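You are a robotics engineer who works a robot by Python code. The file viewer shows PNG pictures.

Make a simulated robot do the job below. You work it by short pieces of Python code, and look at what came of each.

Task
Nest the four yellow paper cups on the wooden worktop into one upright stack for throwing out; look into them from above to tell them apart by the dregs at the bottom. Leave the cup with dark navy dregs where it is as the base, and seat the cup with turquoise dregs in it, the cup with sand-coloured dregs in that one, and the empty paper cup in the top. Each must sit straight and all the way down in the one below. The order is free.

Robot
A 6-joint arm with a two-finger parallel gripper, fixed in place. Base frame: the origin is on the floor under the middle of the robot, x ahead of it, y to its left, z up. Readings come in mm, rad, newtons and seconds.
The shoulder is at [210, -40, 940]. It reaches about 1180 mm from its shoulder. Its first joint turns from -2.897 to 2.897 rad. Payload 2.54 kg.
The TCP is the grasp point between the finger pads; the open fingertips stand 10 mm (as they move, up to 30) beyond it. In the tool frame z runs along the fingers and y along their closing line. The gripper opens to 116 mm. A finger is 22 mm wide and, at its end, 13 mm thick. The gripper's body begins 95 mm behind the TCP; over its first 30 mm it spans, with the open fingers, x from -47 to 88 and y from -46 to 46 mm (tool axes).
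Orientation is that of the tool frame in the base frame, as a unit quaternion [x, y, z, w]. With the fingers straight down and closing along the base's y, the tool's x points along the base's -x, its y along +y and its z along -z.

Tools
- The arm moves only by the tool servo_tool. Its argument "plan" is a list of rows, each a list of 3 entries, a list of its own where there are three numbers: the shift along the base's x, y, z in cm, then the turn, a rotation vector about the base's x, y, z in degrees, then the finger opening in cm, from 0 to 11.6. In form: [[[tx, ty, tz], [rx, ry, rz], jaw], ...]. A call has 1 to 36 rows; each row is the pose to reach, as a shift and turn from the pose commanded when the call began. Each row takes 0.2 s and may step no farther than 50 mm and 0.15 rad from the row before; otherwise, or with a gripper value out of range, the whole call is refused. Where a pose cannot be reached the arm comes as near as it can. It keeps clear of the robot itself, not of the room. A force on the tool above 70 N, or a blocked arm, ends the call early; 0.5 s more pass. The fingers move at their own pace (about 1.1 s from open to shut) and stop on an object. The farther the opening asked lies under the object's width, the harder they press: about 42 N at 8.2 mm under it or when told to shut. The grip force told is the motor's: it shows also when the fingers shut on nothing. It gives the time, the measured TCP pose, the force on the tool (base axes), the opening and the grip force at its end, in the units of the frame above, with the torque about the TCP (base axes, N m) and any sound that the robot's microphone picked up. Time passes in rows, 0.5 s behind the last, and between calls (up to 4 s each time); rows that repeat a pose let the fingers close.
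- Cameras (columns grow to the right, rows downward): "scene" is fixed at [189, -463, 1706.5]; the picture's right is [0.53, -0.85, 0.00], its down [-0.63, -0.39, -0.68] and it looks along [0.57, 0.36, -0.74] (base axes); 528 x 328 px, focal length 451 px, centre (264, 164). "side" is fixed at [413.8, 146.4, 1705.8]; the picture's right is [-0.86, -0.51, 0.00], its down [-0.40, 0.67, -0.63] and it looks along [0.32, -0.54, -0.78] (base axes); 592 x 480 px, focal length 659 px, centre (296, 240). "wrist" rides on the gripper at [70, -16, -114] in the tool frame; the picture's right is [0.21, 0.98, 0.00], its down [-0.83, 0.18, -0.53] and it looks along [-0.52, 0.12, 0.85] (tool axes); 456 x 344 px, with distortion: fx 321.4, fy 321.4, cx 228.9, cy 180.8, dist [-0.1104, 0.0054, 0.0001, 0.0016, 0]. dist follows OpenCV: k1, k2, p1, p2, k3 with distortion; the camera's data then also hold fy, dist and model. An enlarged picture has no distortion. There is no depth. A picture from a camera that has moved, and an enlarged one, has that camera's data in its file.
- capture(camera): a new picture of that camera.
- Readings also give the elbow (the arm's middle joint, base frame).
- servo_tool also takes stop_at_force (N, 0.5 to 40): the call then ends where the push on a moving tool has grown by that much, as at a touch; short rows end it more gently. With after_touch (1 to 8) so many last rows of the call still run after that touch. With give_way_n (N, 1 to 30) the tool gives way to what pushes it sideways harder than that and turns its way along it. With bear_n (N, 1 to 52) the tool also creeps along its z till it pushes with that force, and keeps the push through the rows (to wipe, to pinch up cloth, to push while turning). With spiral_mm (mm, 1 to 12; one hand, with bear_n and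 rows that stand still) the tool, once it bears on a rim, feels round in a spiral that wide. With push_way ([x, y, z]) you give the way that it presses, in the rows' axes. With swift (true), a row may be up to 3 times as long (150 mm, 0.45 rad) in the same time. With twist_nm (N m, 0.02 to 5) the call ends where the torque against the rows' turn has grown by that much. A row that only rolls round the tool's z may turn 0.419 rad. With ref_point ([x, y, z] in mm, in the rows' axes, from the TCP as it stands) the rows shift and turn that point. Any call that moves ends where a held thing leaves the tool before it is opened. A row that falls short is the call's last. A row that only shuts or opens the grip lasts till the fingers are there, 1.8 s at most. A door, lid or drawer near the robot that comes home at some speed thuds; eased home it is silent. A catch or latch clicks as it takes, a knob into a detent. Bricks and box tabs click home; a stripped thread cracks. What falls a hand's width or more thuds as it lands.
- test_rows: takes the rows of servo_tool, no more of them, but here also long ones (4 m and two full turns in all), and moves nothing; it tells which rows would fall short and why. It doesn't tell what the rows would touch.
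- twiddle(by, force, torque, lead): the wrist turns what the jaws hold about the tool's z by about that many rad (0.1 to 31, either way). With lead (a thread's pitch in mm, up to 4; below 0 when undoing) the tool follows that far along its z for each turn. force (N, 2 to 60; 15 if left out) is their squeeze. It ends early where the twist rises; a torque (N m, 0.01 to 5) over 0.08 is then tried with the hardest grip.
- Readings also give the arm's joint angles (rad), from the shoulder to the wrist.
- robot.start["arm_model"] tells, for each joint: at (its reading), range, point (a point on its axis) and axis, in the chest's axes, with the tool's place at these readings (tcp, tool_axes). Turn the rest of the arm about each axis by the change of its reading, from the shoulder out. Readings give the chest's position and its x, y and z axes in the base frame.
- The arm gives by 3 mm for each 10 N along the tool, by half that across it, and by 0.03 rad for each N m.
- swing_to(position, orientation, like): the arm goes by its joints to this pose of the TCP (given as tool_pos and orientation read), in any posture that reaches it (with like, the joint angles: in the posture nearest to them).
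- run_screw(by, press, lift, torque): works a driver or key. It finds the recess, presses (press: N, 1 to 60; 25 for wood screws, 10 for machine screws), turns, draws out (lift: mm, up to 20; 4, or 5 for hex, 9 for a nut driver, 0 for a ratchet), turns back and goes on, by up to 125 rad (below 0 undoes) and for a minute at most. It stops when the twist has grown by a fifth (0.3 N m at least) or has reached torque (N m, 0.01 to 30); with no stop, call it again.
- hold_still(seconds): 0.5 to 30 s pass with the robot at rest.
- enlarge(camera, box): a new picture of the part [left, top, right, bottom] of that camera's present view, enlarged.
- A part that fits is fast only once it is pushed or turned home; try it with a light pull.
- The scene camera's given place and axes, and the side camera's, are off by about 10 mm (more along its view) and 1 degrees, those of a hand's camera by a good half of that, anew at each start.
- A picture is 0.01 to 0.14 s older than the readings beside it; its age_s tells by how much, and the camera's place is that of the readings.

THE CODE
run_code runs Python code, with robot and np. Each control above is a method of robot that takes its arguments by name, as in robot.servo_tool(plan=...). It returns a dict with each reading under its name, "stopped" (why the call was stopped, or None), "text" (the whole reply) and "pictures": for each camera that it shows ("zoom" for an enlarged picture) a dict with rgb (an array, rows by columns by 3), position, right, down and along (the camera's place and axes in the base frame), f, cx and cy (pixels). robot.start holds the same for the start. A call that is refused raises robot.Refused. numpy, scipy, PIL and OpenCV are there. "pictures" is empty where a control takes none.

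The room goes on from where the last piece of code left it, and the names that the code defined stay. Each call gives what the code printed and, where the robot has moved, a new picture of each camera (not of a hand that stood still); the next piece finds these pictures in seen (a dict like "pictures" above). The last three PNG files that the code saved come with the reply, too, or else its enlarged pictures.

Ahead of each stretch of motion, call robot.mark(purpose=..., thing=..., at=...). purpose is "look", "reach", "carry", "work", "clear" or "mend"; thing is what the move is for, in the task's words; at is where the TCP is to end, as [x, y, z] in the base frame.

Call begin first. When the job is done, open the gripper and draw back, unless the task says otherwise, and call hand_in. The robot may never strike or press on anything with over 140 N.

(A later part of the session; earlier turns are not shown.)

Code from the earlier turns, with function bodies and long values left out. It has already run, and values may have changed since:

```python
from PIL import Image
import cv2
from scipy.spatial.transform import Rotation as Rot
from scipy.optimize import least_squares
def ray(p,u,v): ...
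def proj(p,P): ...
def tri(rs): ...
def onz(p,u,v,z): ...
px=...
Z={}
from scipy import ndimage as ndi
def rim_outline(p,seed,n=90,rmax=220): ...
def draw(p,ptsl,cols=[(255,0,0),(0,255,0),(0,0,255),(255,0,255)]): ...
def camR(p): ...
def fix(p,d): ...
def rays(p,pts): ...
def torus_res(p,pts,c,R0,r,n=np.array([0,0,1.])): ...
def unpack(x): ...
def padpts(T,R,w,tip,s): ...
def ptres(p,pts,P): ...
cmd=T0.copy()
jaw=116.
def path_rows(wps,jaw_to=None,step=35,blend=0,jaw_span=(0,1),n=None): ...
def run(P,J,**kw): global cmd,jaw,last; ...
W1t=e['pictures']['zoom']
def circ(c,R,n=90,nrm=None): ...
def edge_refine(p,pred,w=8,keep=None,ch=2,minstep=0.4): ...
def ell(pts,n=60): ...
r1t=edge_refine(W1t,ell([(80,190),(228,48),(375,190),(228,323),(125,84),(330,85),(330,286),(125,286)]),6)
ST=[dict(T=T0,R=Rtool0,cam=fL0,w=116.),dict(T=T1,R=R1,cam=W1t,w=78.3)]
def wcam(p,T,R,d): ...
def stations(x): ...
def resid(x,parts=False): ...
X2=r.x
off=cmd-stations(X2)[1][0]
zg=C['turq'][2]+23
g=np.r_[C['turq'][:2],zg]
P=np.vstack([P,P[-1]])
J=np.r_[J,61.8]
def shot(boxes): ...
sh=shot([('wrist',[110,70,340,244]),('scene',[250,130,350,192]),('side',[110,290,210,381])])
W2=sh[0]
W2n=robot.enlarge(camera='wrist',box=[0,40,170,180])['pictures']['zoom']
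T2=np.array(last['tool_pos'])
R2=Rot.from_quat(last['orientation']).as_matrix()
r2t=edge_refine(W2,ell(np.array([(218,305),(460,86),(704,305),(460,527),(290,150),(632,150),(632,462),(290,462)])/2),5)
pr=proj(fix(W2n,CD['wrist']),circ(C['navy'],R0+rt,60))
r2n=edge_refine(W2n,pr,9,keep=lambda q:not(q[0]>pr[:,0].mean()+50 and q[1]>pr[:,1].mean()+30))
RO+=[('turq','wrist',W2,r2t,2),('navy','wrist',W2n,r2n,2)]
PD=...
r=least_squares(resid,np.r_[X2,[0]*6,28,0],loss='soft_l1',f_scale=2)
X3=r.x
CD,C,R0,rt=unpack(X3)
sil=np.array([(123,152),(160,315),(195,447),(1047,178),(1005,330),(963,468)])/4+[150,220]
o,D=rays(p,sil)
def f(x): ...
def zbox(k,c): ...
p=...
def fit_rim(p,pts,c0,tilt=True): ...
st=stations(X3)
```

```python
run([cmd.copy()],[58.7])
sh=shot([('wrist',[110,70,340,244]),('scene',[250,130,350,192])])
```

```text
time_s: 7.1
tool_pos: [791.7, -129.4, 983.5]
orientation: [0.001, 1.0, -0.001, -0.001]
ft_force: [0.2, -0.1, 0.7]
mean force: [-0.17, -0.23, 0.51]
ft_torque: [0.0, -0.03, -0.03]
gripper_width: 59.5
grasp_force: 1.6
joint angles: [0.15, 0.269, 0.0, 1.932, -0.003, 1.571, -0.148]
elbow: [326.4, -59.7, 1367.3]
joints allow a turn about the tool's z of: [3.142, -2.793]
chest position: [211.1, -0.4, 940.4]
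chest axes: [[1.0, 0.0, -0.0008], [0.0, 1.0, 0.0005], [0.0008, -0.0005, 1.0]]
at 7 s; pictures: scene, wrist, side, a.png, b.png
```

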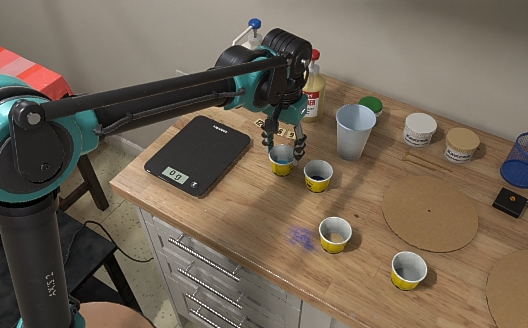

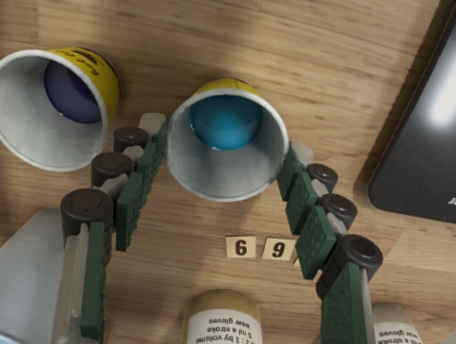

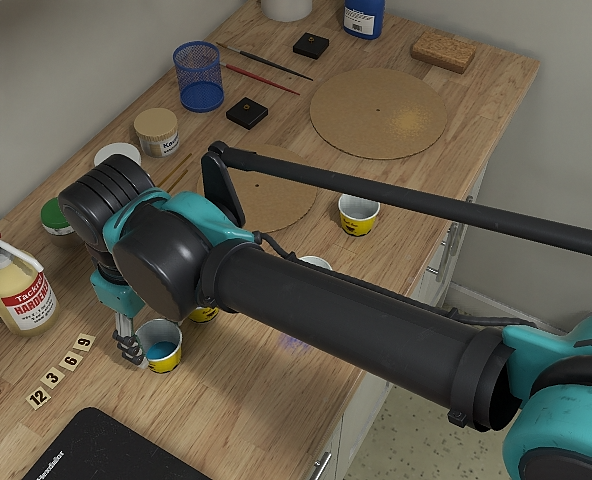

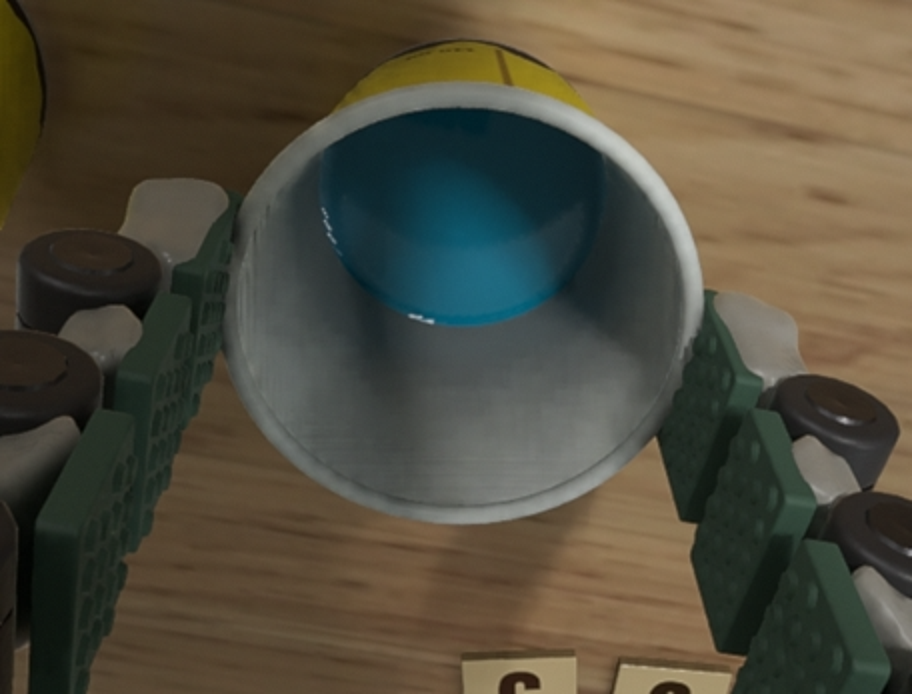

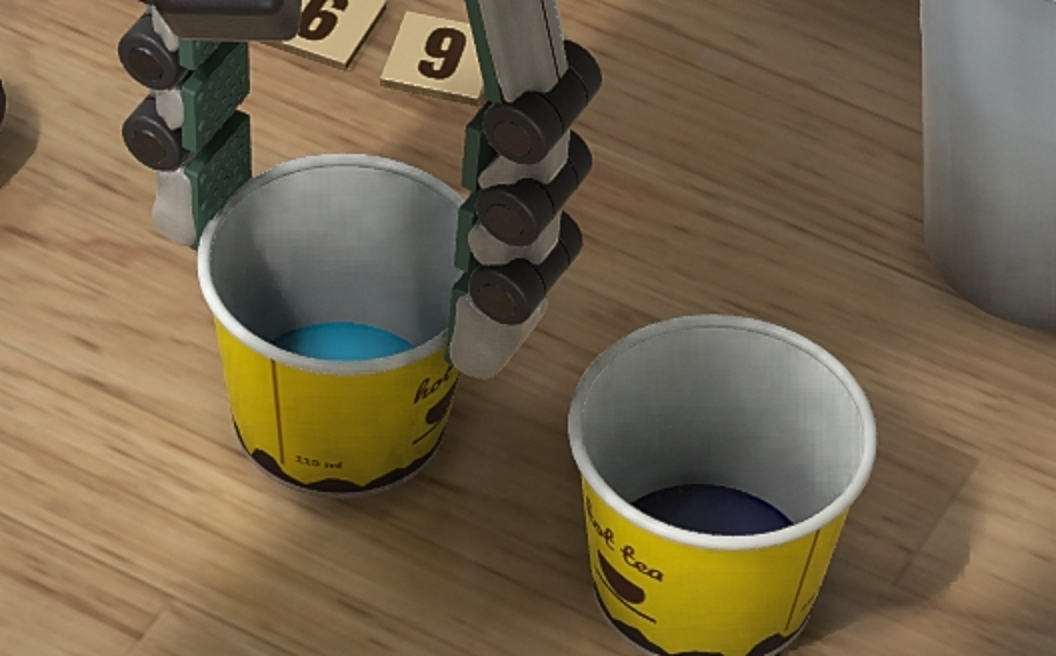

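```python
Wg=sh[0]
grip_cmd=cmd.copy()
dxy=np.r_[(C['navy']-C['turq'])[:2],0]
robot.mark(purpose='carry',thing='cup with turquoise dregs',at=[float(C['navy'][0]),float(C['navy'][1]),988.])
run(*path_rows([grip_cmd+[0,0,78],grip_cmd+dxy+[0,0,78],grip_cmd+dxy+[0,0,60]],blend=35,step=26))
sh=shot([('wrist',[110,50,340,224]),('scene',[265,115,385,200]),('side',[130,215,250,330])])
```

```text
time_s: 9.4
tool_pos: [790.7, -219.0, 1043.2]
orientation: [0.001, 1.0, -0.001, -0.001]
ft_force: [0.1, 0.1, 0.6]
ft_torque: [-0.02, 0.02, 0.02]
gripper_width: 59.5
grasp_force: 0.8
joint angles: [0.298, 0.274, 0.0, 1.772, -0.002, 1.571, -0.297]
elbow: [325.2, -77.1, 1370.4]
joints allow a turn about the tool's z of: [3.316, -2.618]
chest position: [211.1, -0.6, 940.4]
chest axes: [[1.0, 0.0, -0.0009], [0.0, 1.0, 0.0007], [0.0009, -0.0007, 1.0]]
at 9 s; pictures: scene, wrist, side, a.png, b.png, c.png
```

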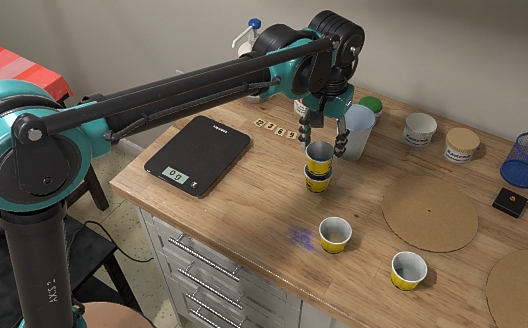

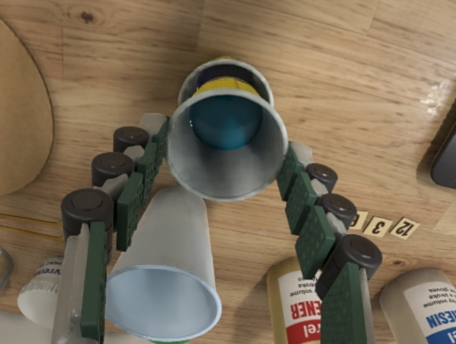

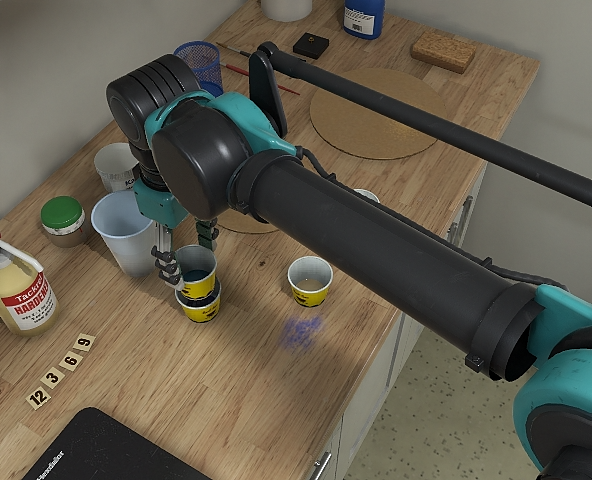

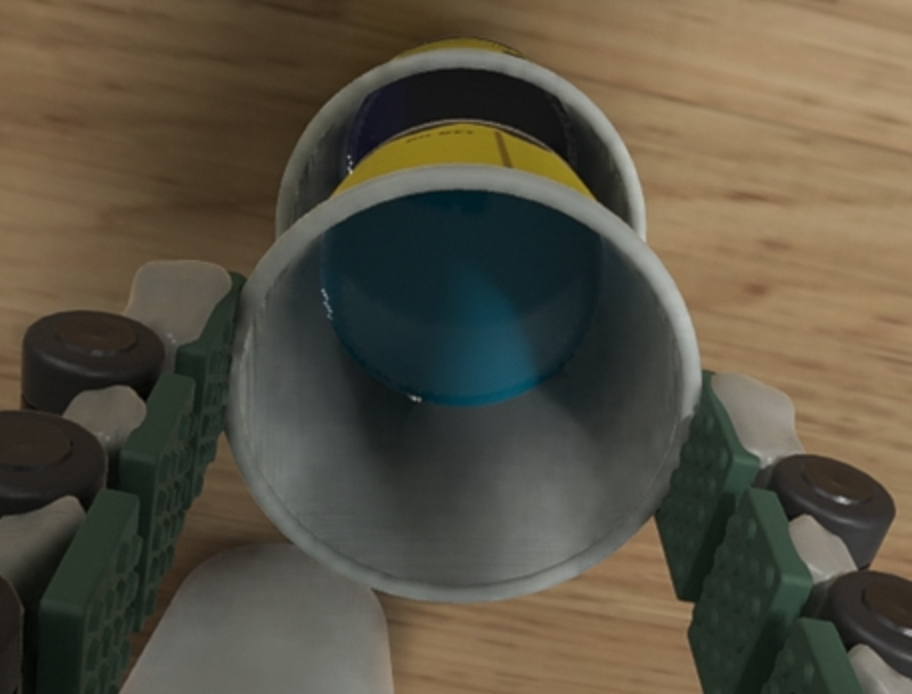

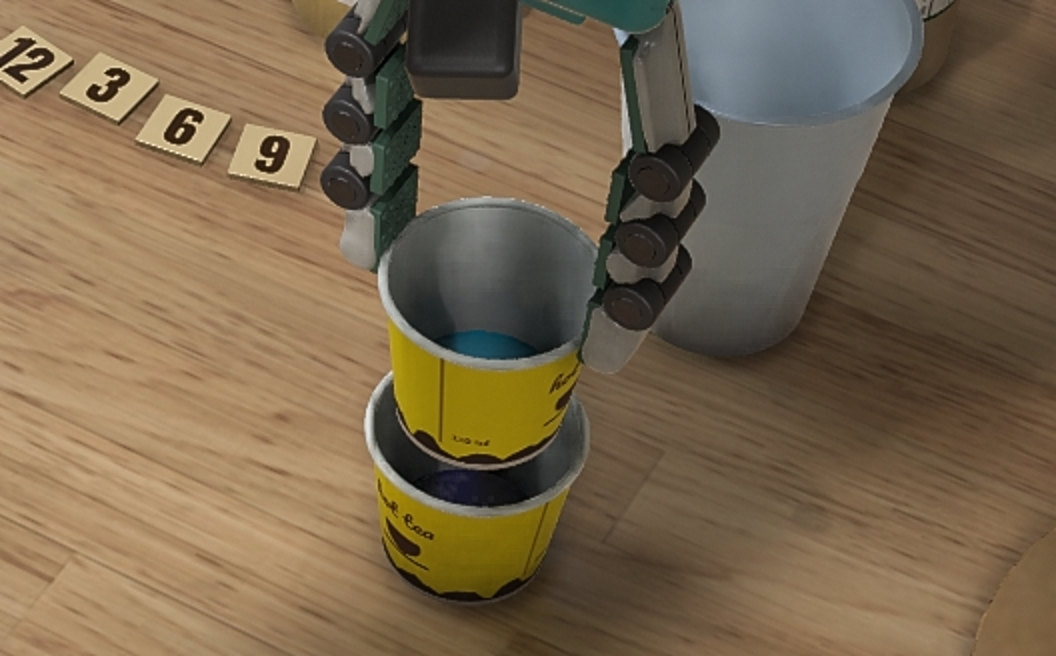

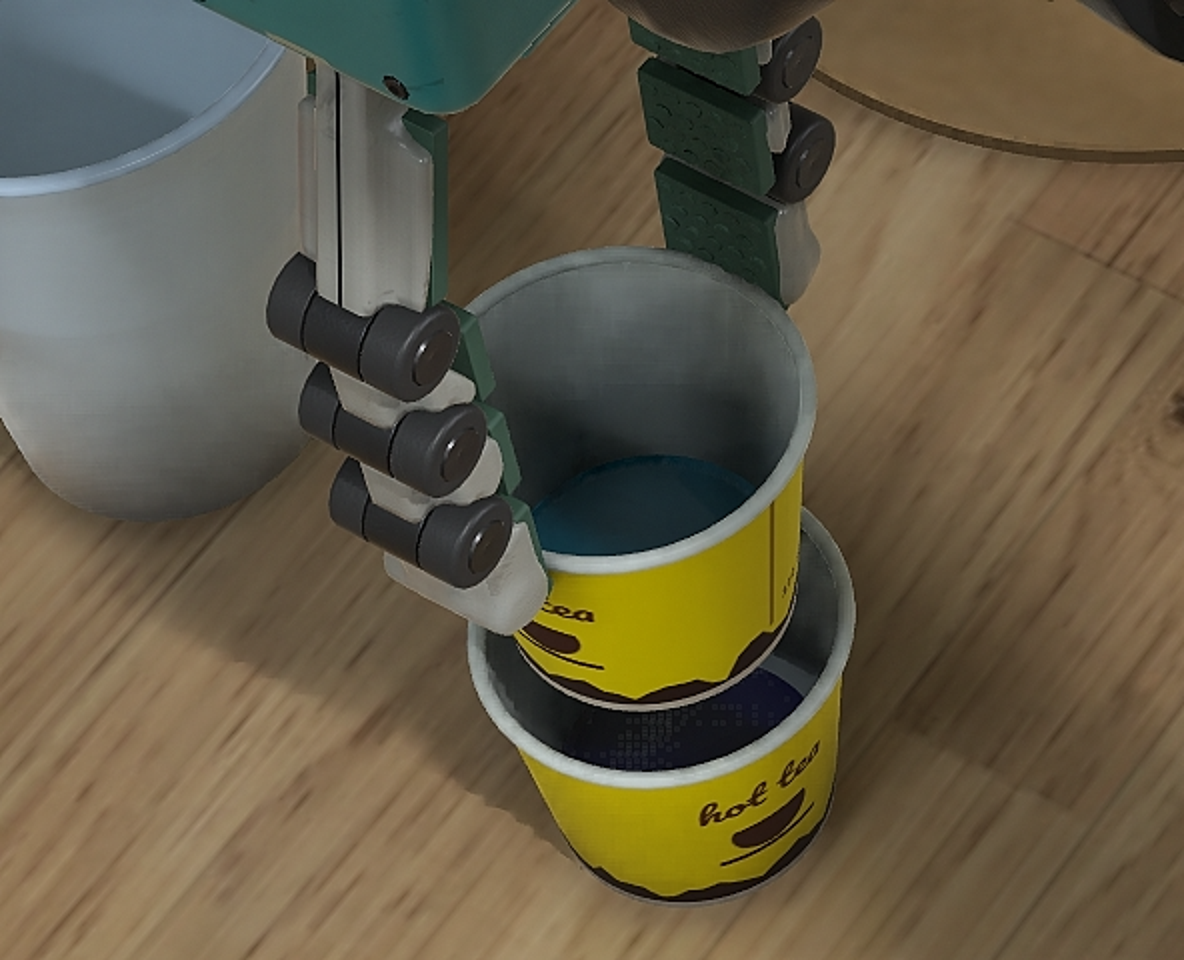

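```python
def locate(views,c0,ws=(7,4,3),show=True,tilt=False,arc=None):
    c=np.array(c0,float); tl=np.zeros(2)
    for w in ws:
        E=[]
        for p in views:
            P3=circ(c,R0+rt,120); P3[:,2]-=(P3[:,:2]-c[:2])@tl
            pr=proj(p,P3); e=edge_refine(p,pr,w,minstep=0.8)
            o,D=rays(p,e); Q=o+D*((c[2]-o[2])/D[:,2])[:,None]-c
            if arc is not None: e=e[arc(Q)]
            E.append(e)
        def f(x):
            n=np.r_[x[3:5],1.] if tilt else np.array([0,0,1.]); n=n/np.linalg.norm(n)
            return np.concatenate([torus_res(p,e,x[:3],R0,rt,n) for p,e in zip(views,E)])
        r=least_squares(f,np.r_[c,tl] if tilt else c,loss='cauchy',f_scale=0.2); c=r.x[:3]
        if tilt: tl=r.x[3:5]
    if show:
        for n,p,e in zip('abc',views,E): Image.fromarray(draw(p,[e,proj(p,circ(c-[0,0,50],23.45,60))])).save(n+'.png')
    print('rim',c,'tilt',np.degrees(tl),'med',np.median(np.abs(r.fun)).round(3),[len(e) for e in E])
    return c
ch=locate([fix(sh[1],CD['scene']),fix(sh[2],CD['side'])],C['navy']+[0,0,60],arc=lambda Q:np.abs(Q[:,0])>12)
print(ch-C['navy'])
```

```text
rim [ 789.26 -219.06 1019.1 ] tilt [0. 0.] med 0.166 [81, 70]
[ 0.23  0.26 60.15]
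at 9 s; pictures: a.png, b.png
```

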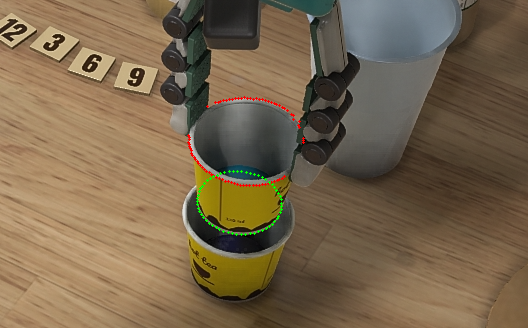

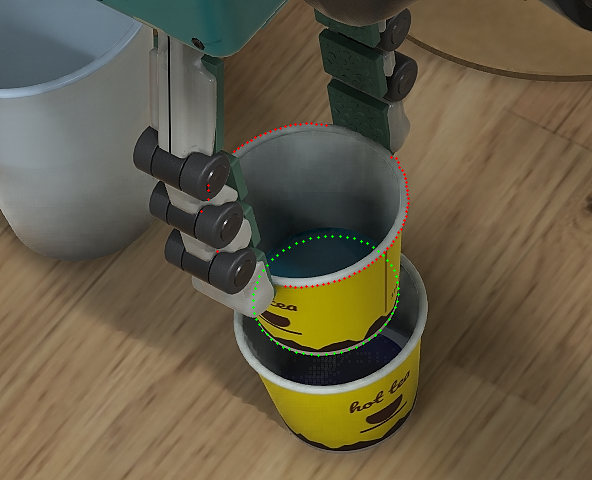

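```python
tg=cmd+(C['navy']+[0,0,6.5]-ch)
P=np.array([cmd+(tg-cmd)*u for u in (0.1,0.35,0.6,0.78,0.87,0.93,0.97,1)])
run(P,[jaw]*len(P),stop_at_force=2.0)
SB=[('scene',[280,145,360,200]),('side',[150,250,250,331]),('wrist',[110,50,340,224])]
sh=shot(SB)
```

```text
time_s: 12.4
tool_pos: [790.6, -219.3, 989.4]
orientation: [0.001, 1.0, -0.001, -0.001]
ft_force: [-0.6, 0.3, 0.1]
ft_torque: [0.0, 0.02, 0.0]
gripper_width: 58.9
grasp_force: 0.0
joint angles: [0.298, 0.305, 0.0, 1.906, -0.003, 1.571, -0.297]
elbow: [339.1, -76.2, 1364.7]
joints allow a turn about the tool's z of: [3.316, -2.618]
chest position: [211.1, -0.7, 940.4]
chest axes: [[1.0, 0.0, -0.0009], [0.0, 1.0, 0.0007], [0.0009, -0.0007, 1.0]]
at 12 s; pictures: scene, wrist, side, a.png, b.png, c.png
```

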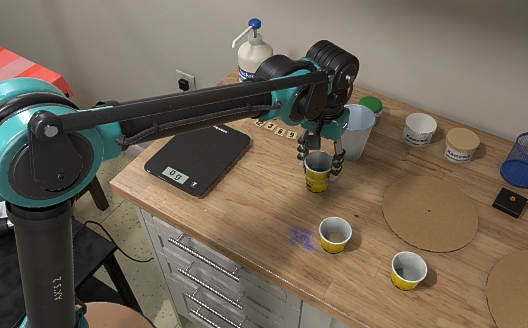

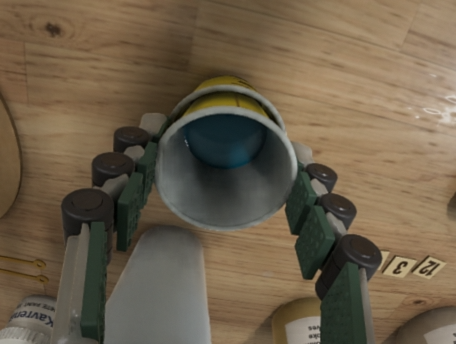

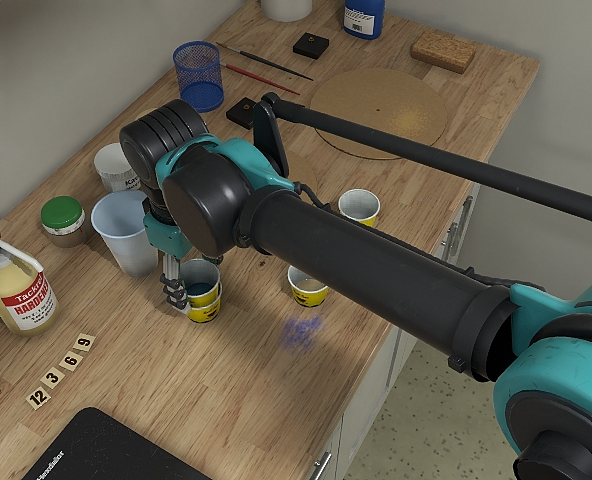

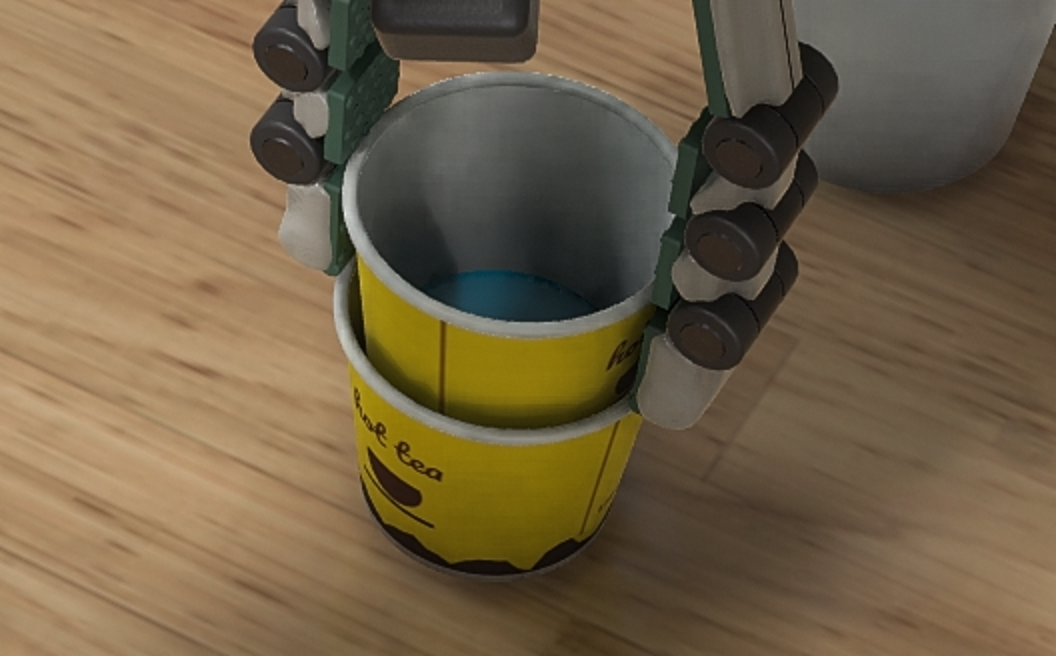

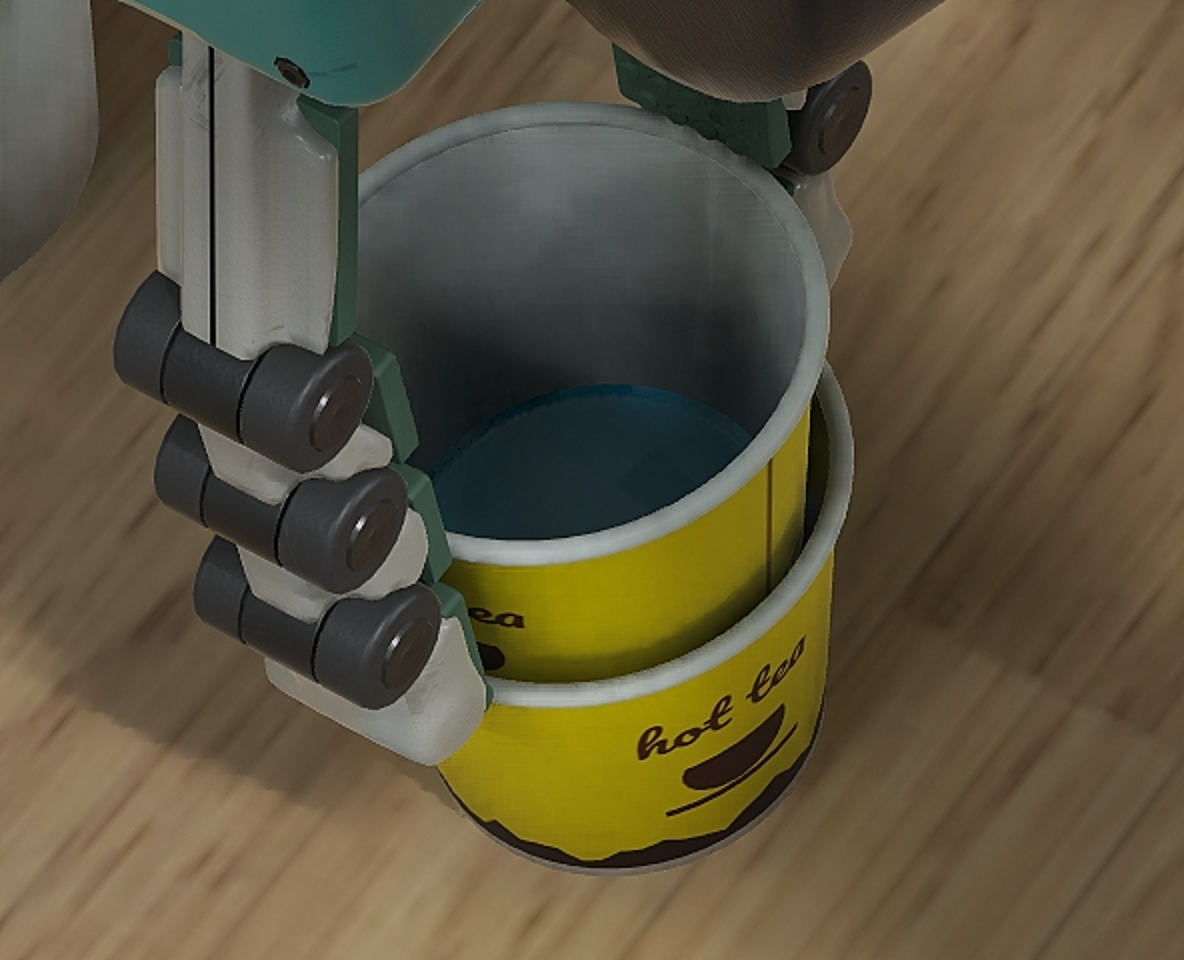

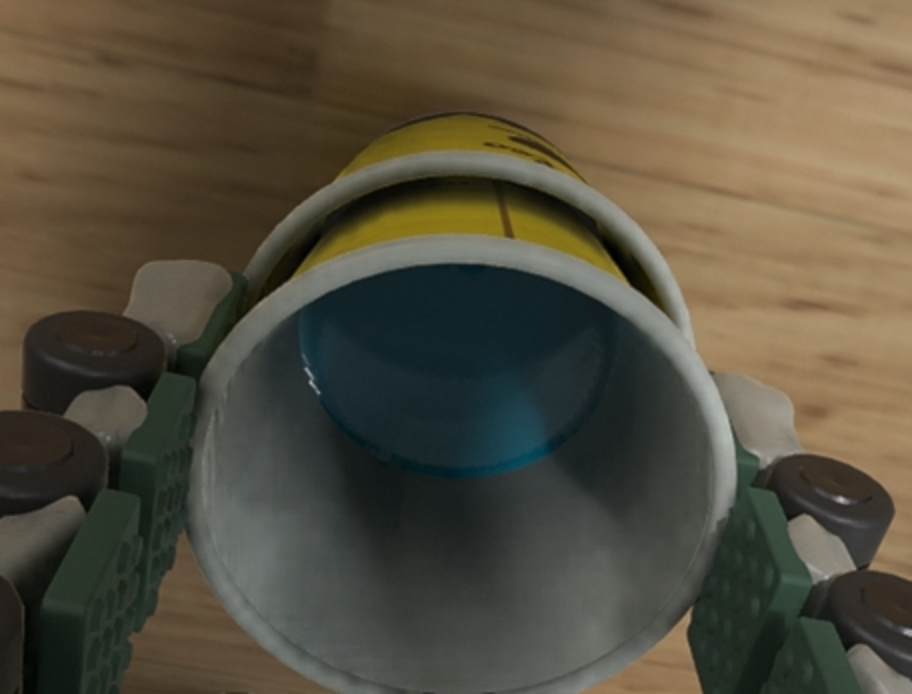

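```python
V=[fix(sh[0],CD['scene']),fix(sh[1],CD['side'])]
ct=locate(V,C['navy']+[0,0,28],ws=(9,5,3),tilt=True,arc=lambda Q:np.abs(Q[:,0])>10)
print(ct-C['navy'])
cn=locate(V,C['navy'],ws=(4,3),show=False,arc=lambda Q:Q[:,0]<-12)
print(cn-C['navy'])
print(last['stopped'],cmd)
```

```text
rim [ 788.03 -219.33  988.19] tilt [-0.31 -0.31] med 0.079 [91, 69]
[-1.   -0.01 29.24]
rim [ 788.11 -219.53  958.84] tilt [0. 0.] med 0.03 [45, 44]
[-0.92 -0.21 -0.11]
None [ 791.76 -222.05  988.21]
at 12 s; pictures: a.png, b.png
```

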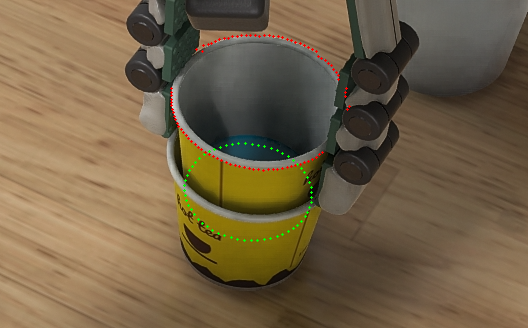

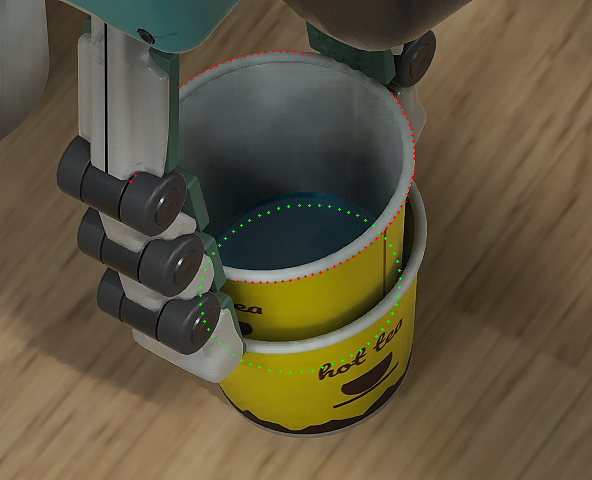

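```python
off=np.array([2.6,-2.6,-0.9])
c_turq=ct.copy(); c_navy=cn.copy()
robot.mark(purpose='clear',thing='cup with turquoise dregs',at=[789.,-219.,1000.])
run([cmd.copy(),cmd+[0,0,3],cmd+[0,0,12]],[70,74,78])
g=C['sand']+[0,0,17]
robot.mark(purpose='reach',thing='cup with sand-coloured dregs',at=[float(v) for v in g])
P,J=path_rows([np.r_[cmd[:2],1062],np.r_[(g+off)[:2],1055],g+off],blend=35,step=36)
run(np.vstack([P,P[-1]]),np.r_[J,57.8])
sh=shot([('wrist',[110,70,340,244]),('scene',[290,200,380,260]),('side',[255,235,365,325])])
```

```text
time_s: 13.8
tool_pos: [791.2, -219.8, 1000.6]
orientation: [0.001, 1.0, 0.0, -0.001]
ft_force: [0.2, -0.5, 0.8]
ft_torque: [-0.01, -0.02, 0.01]
gripper_width: 78.1
grasp_force: 0.1
joint angles: [0.298, 0.298, 0.0, 1.876, -0.002, 1.574, -0.297]
elbow: [337.1, -80.7, 1367.7]
joints allow a turn about the tool's z of: [3.316, -2.618]
chest position: [211.1, -0.6, 940.4]
chest axes: [[1.0, 0.0, -0.0008], [0.0, 1.0, 0.0007], [0.0008, -0.0007, 1.0]]
time_s: 17.7
tool_pos: [671.3, -322.4, 973.6]
orientation: [0.001, 1.0, 0.003, 0.001]
ft_force: [0.4, 1.2, 1.5]
ft_torque: [-0.01, -0.02, -0.02]
gripper_width: 56.1
grasp_force: 1.0
joint angles: [0.552, 0.175, 0.0, 1.983, 0.005, 1.571, -0.55]
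elbow: [275.7, -80.6, 1377.8]
joints allow a turn about the tool's z of: [3.491, -2.443]
chest position: [211.1, -0.6, 939.6]
chest axes: [[1.0, 0.0, -0.0007], [0.0, 1.0, 0.0009], [0.0007, -0.0009, 1.0]]
at 18 s; pictures: scene, wrist, side, a.png, b.png, c.png
```

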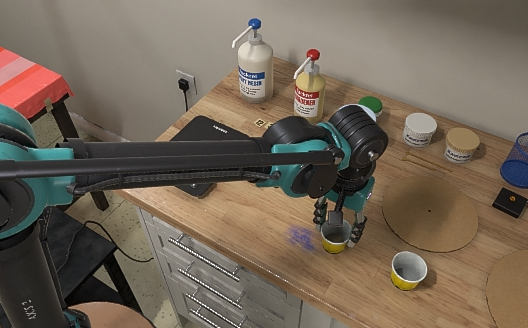

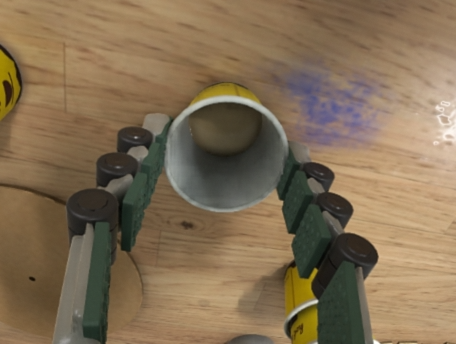

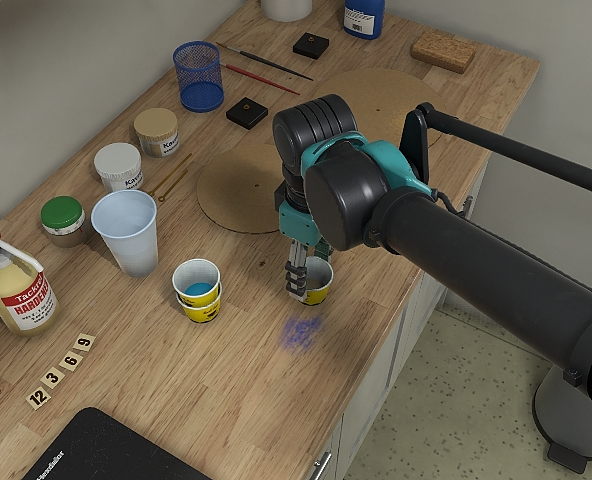

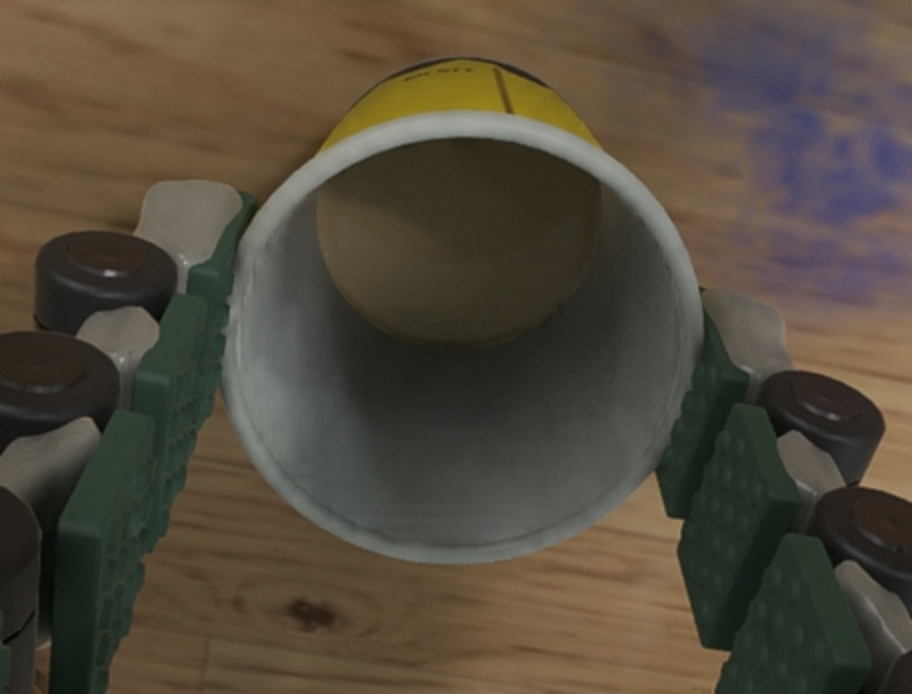

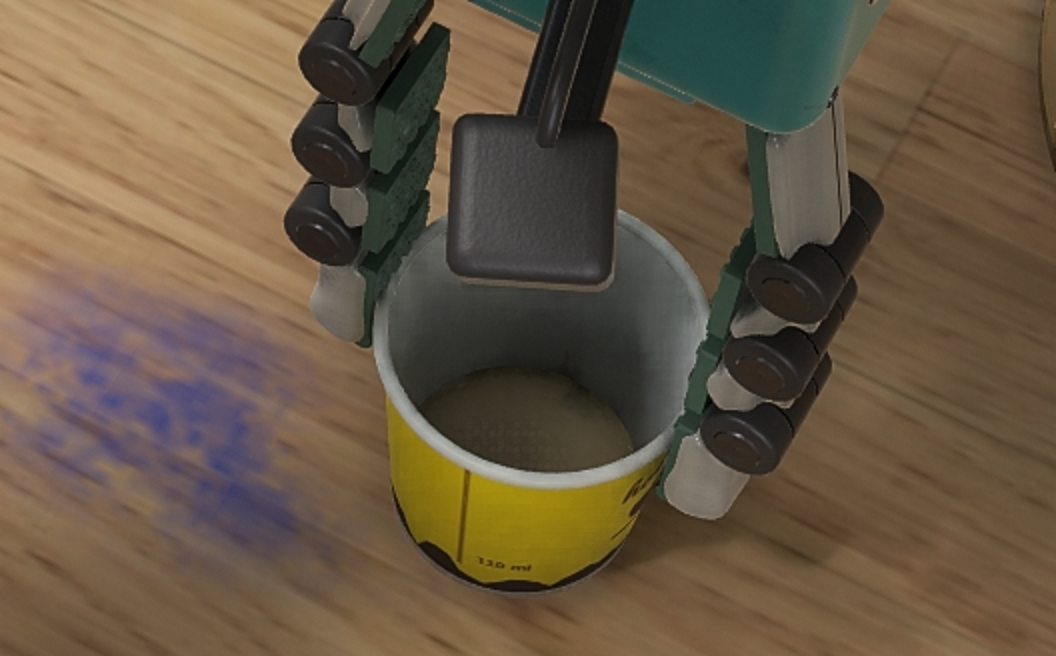

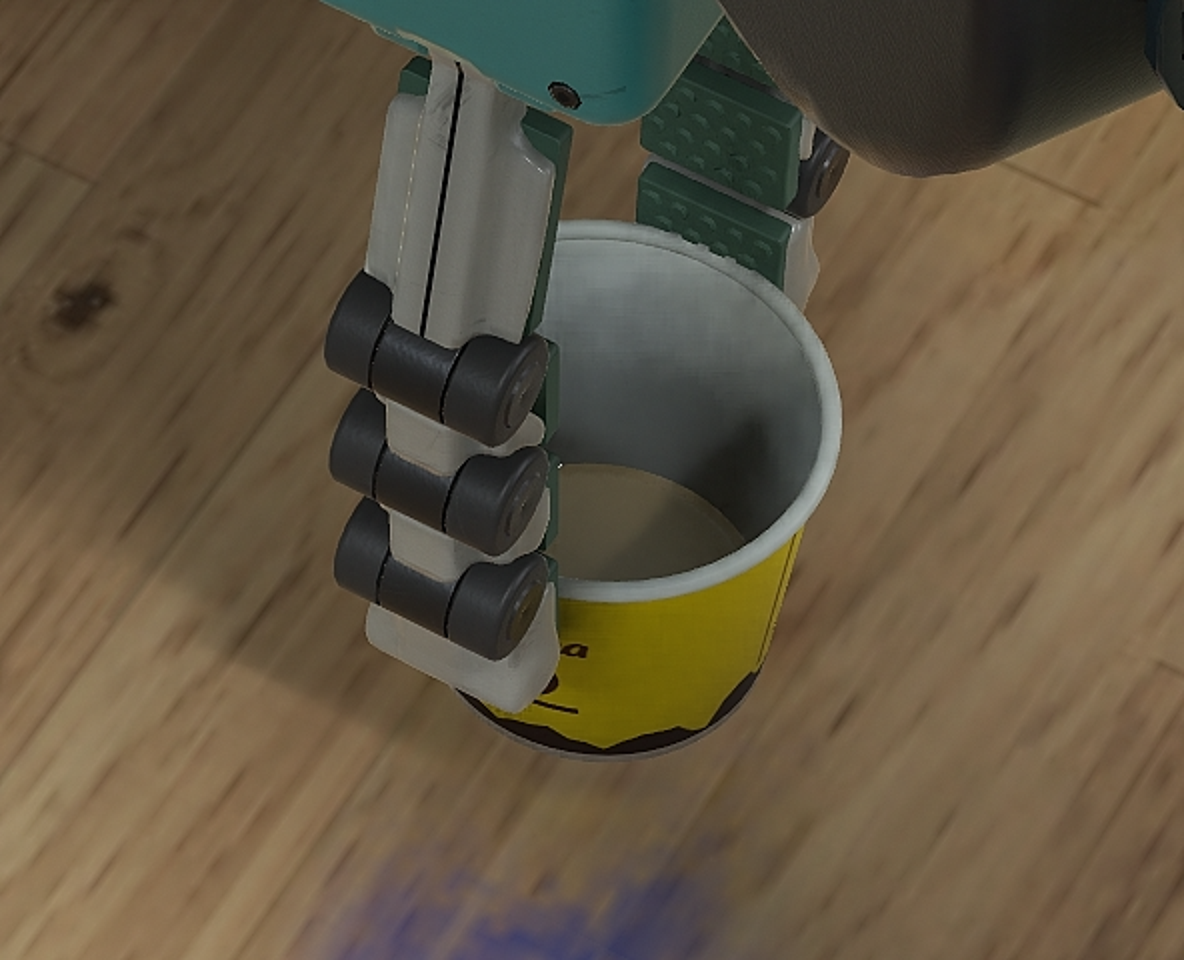

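```python
ps=robot.enlarge(camera='side',box=[150,250,250,331])['pictures']['zoom']
c_=locate([fix(ps,CD['side'])],c_turq-[0,0,3],ws=(14,8,4,3),show=False)
o,d=fix(ps,CD['side'])['position'],None
d=c_-o; t=((c_navy[:2]-o[:2])@d[:2])/(d[:2]@d[:2]); print('on axis',o+t*d-c_navy)
Image.fromarray(ps['rgb']).resize((1184,960),Image.BICUBIC).save('a.png')
T3=np.array(last['tool_pos']);R3=Rot.from_quat(last['orientation']).as_matrix()
def topview(p,c,z=None,half=45,s=8):
    u=(np.arange(2*half*s)+.5)/s-half
    gx,gy=np.meshgrid(u,u,indexing='ij')
    P=np.stack([c[0]+gx,c[1]+gy,np.full_like(gx,c[2])],-1).reshape(-1,3)
    m=(proj(p,P)-0.5).reshape(len(u),len(u),2).astype(np.float32)
    im=cv2.remap(p['rgb'],m[...,0],m[...,1],cv2.INTER_CUBIC)
    cv2.circle(im,(half*s,half*s),int((R0+rt)*s),(255,0,0),1); return im
Image.fromarray(np.hstack([topview(wcam(sh[0],T3,R3,CD['wrist']),np.r_[T3[:2],959]),topview(fix(sh[2],CD['side']),C['sand'])])).save('b.png')
cs=locate([fix(sh[1],CD['scene']),fix(sh[2],CD['side'])],C['sand'],show=False,arc=lambda Q:np.abs(Q[:,0])>12)
```

```text
rim [ 788.04 -219.05  988.28] tilt [0. 0.] med 0.022 [120]
on axis [ 0.21  0.21 28.91]
rim [ 669.59 -319.96  958.91] tilt [0. 0.] med 0.252 [62, 59]
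at 18 s; pictures: a.png, b.png
```

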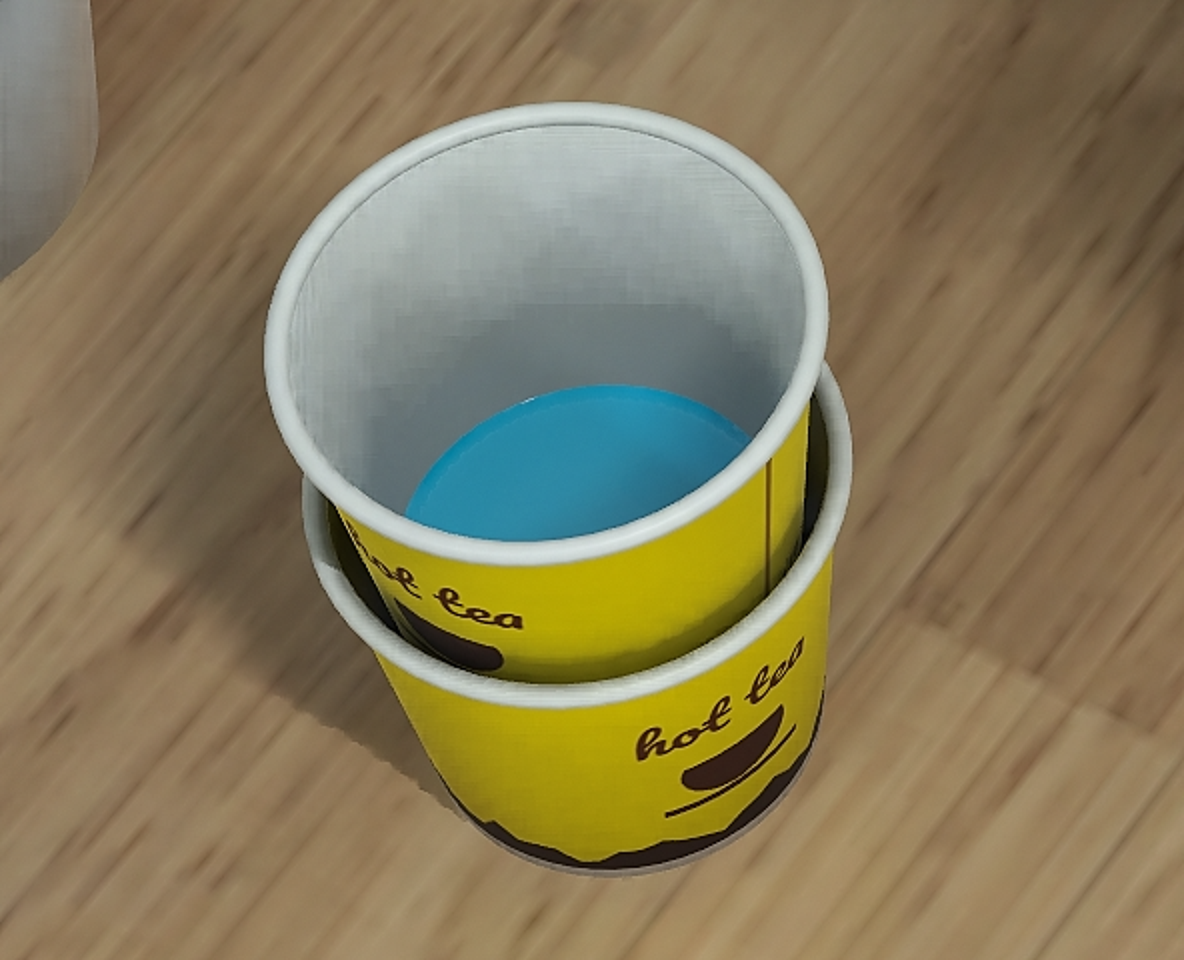

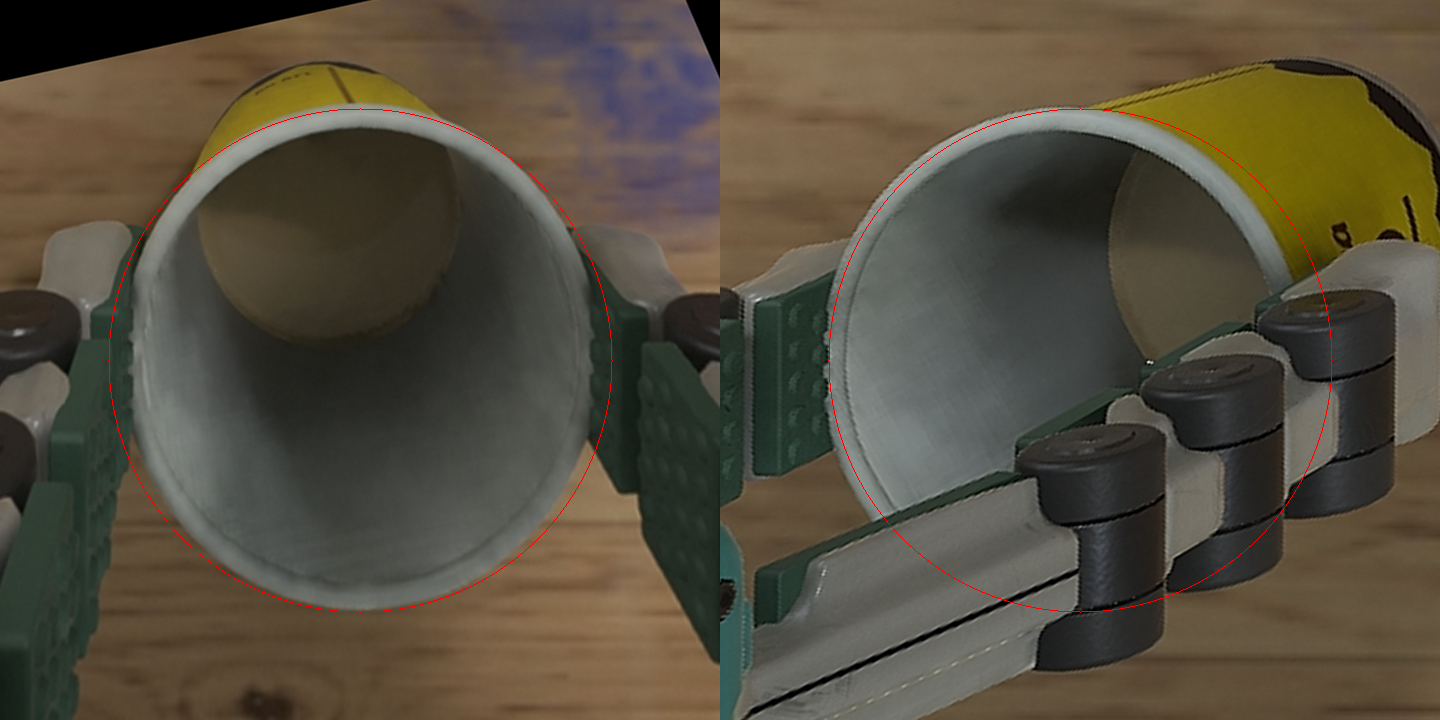

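```python
top=np.r_[c_navy[:2],c_turq[2]]
hov=cmd+(top+[0,0,60]-cs)
robot.mark(purpose='carry',thing='cup with sand-coloured dregs',at=[788.,-219.5,1033.])
run(*path_rows([np.r_[cmd[:2],hov[2]+18],hov+[0,0,18],hov],blend=55,step=30))
SB2=[('scene',[270,110,370,200]),('side',[135,205,255,330]),('wrist',[110,50,340,234])]
sh=shot(SB2)
ch=locate([fix(sh[0],CD['scene']),fix(sh[1],CD['side'])],top+[0,0,60],show=False,arc=lambda Q:np.abs(Q[:,0])>12)
print(ch-top)
```

```text
time_s: 20.7
tool_pos: [791.3, -219.7, 1063.7]
orientation: [0.001, 1.0, 0.003, 0.001]
ft_force: [0.3, 0.2, -0.8]
ft_torque: [-0.01, -0.05, -0.01]
gripper_width: 56.1
grasp_force: 1.1
joint angles: [0.302, 0.265, 0.0, 1.721, 0.005, 1.569, -0.3]
elbow: [320.5, -73.9, 1370.4]
joints allow a turn about the tool's z of: [3.316, -2.618]
chest position: [211.2, -0.4, 939.5]
chest axes: [[1.0, 0.0001, -0.0009], [-0.0001, 1.0, 0.0007], [0.0009, -0.0007, 1.0]]
rim [ 789.47 -218.76 1048.33] tilt [0. 0.] med 0.349 [84, 79]
[ 1.37  0.77 60.15]
at 21 s; pictures: scene, wrist, side, a.png, b.png, c.png
```

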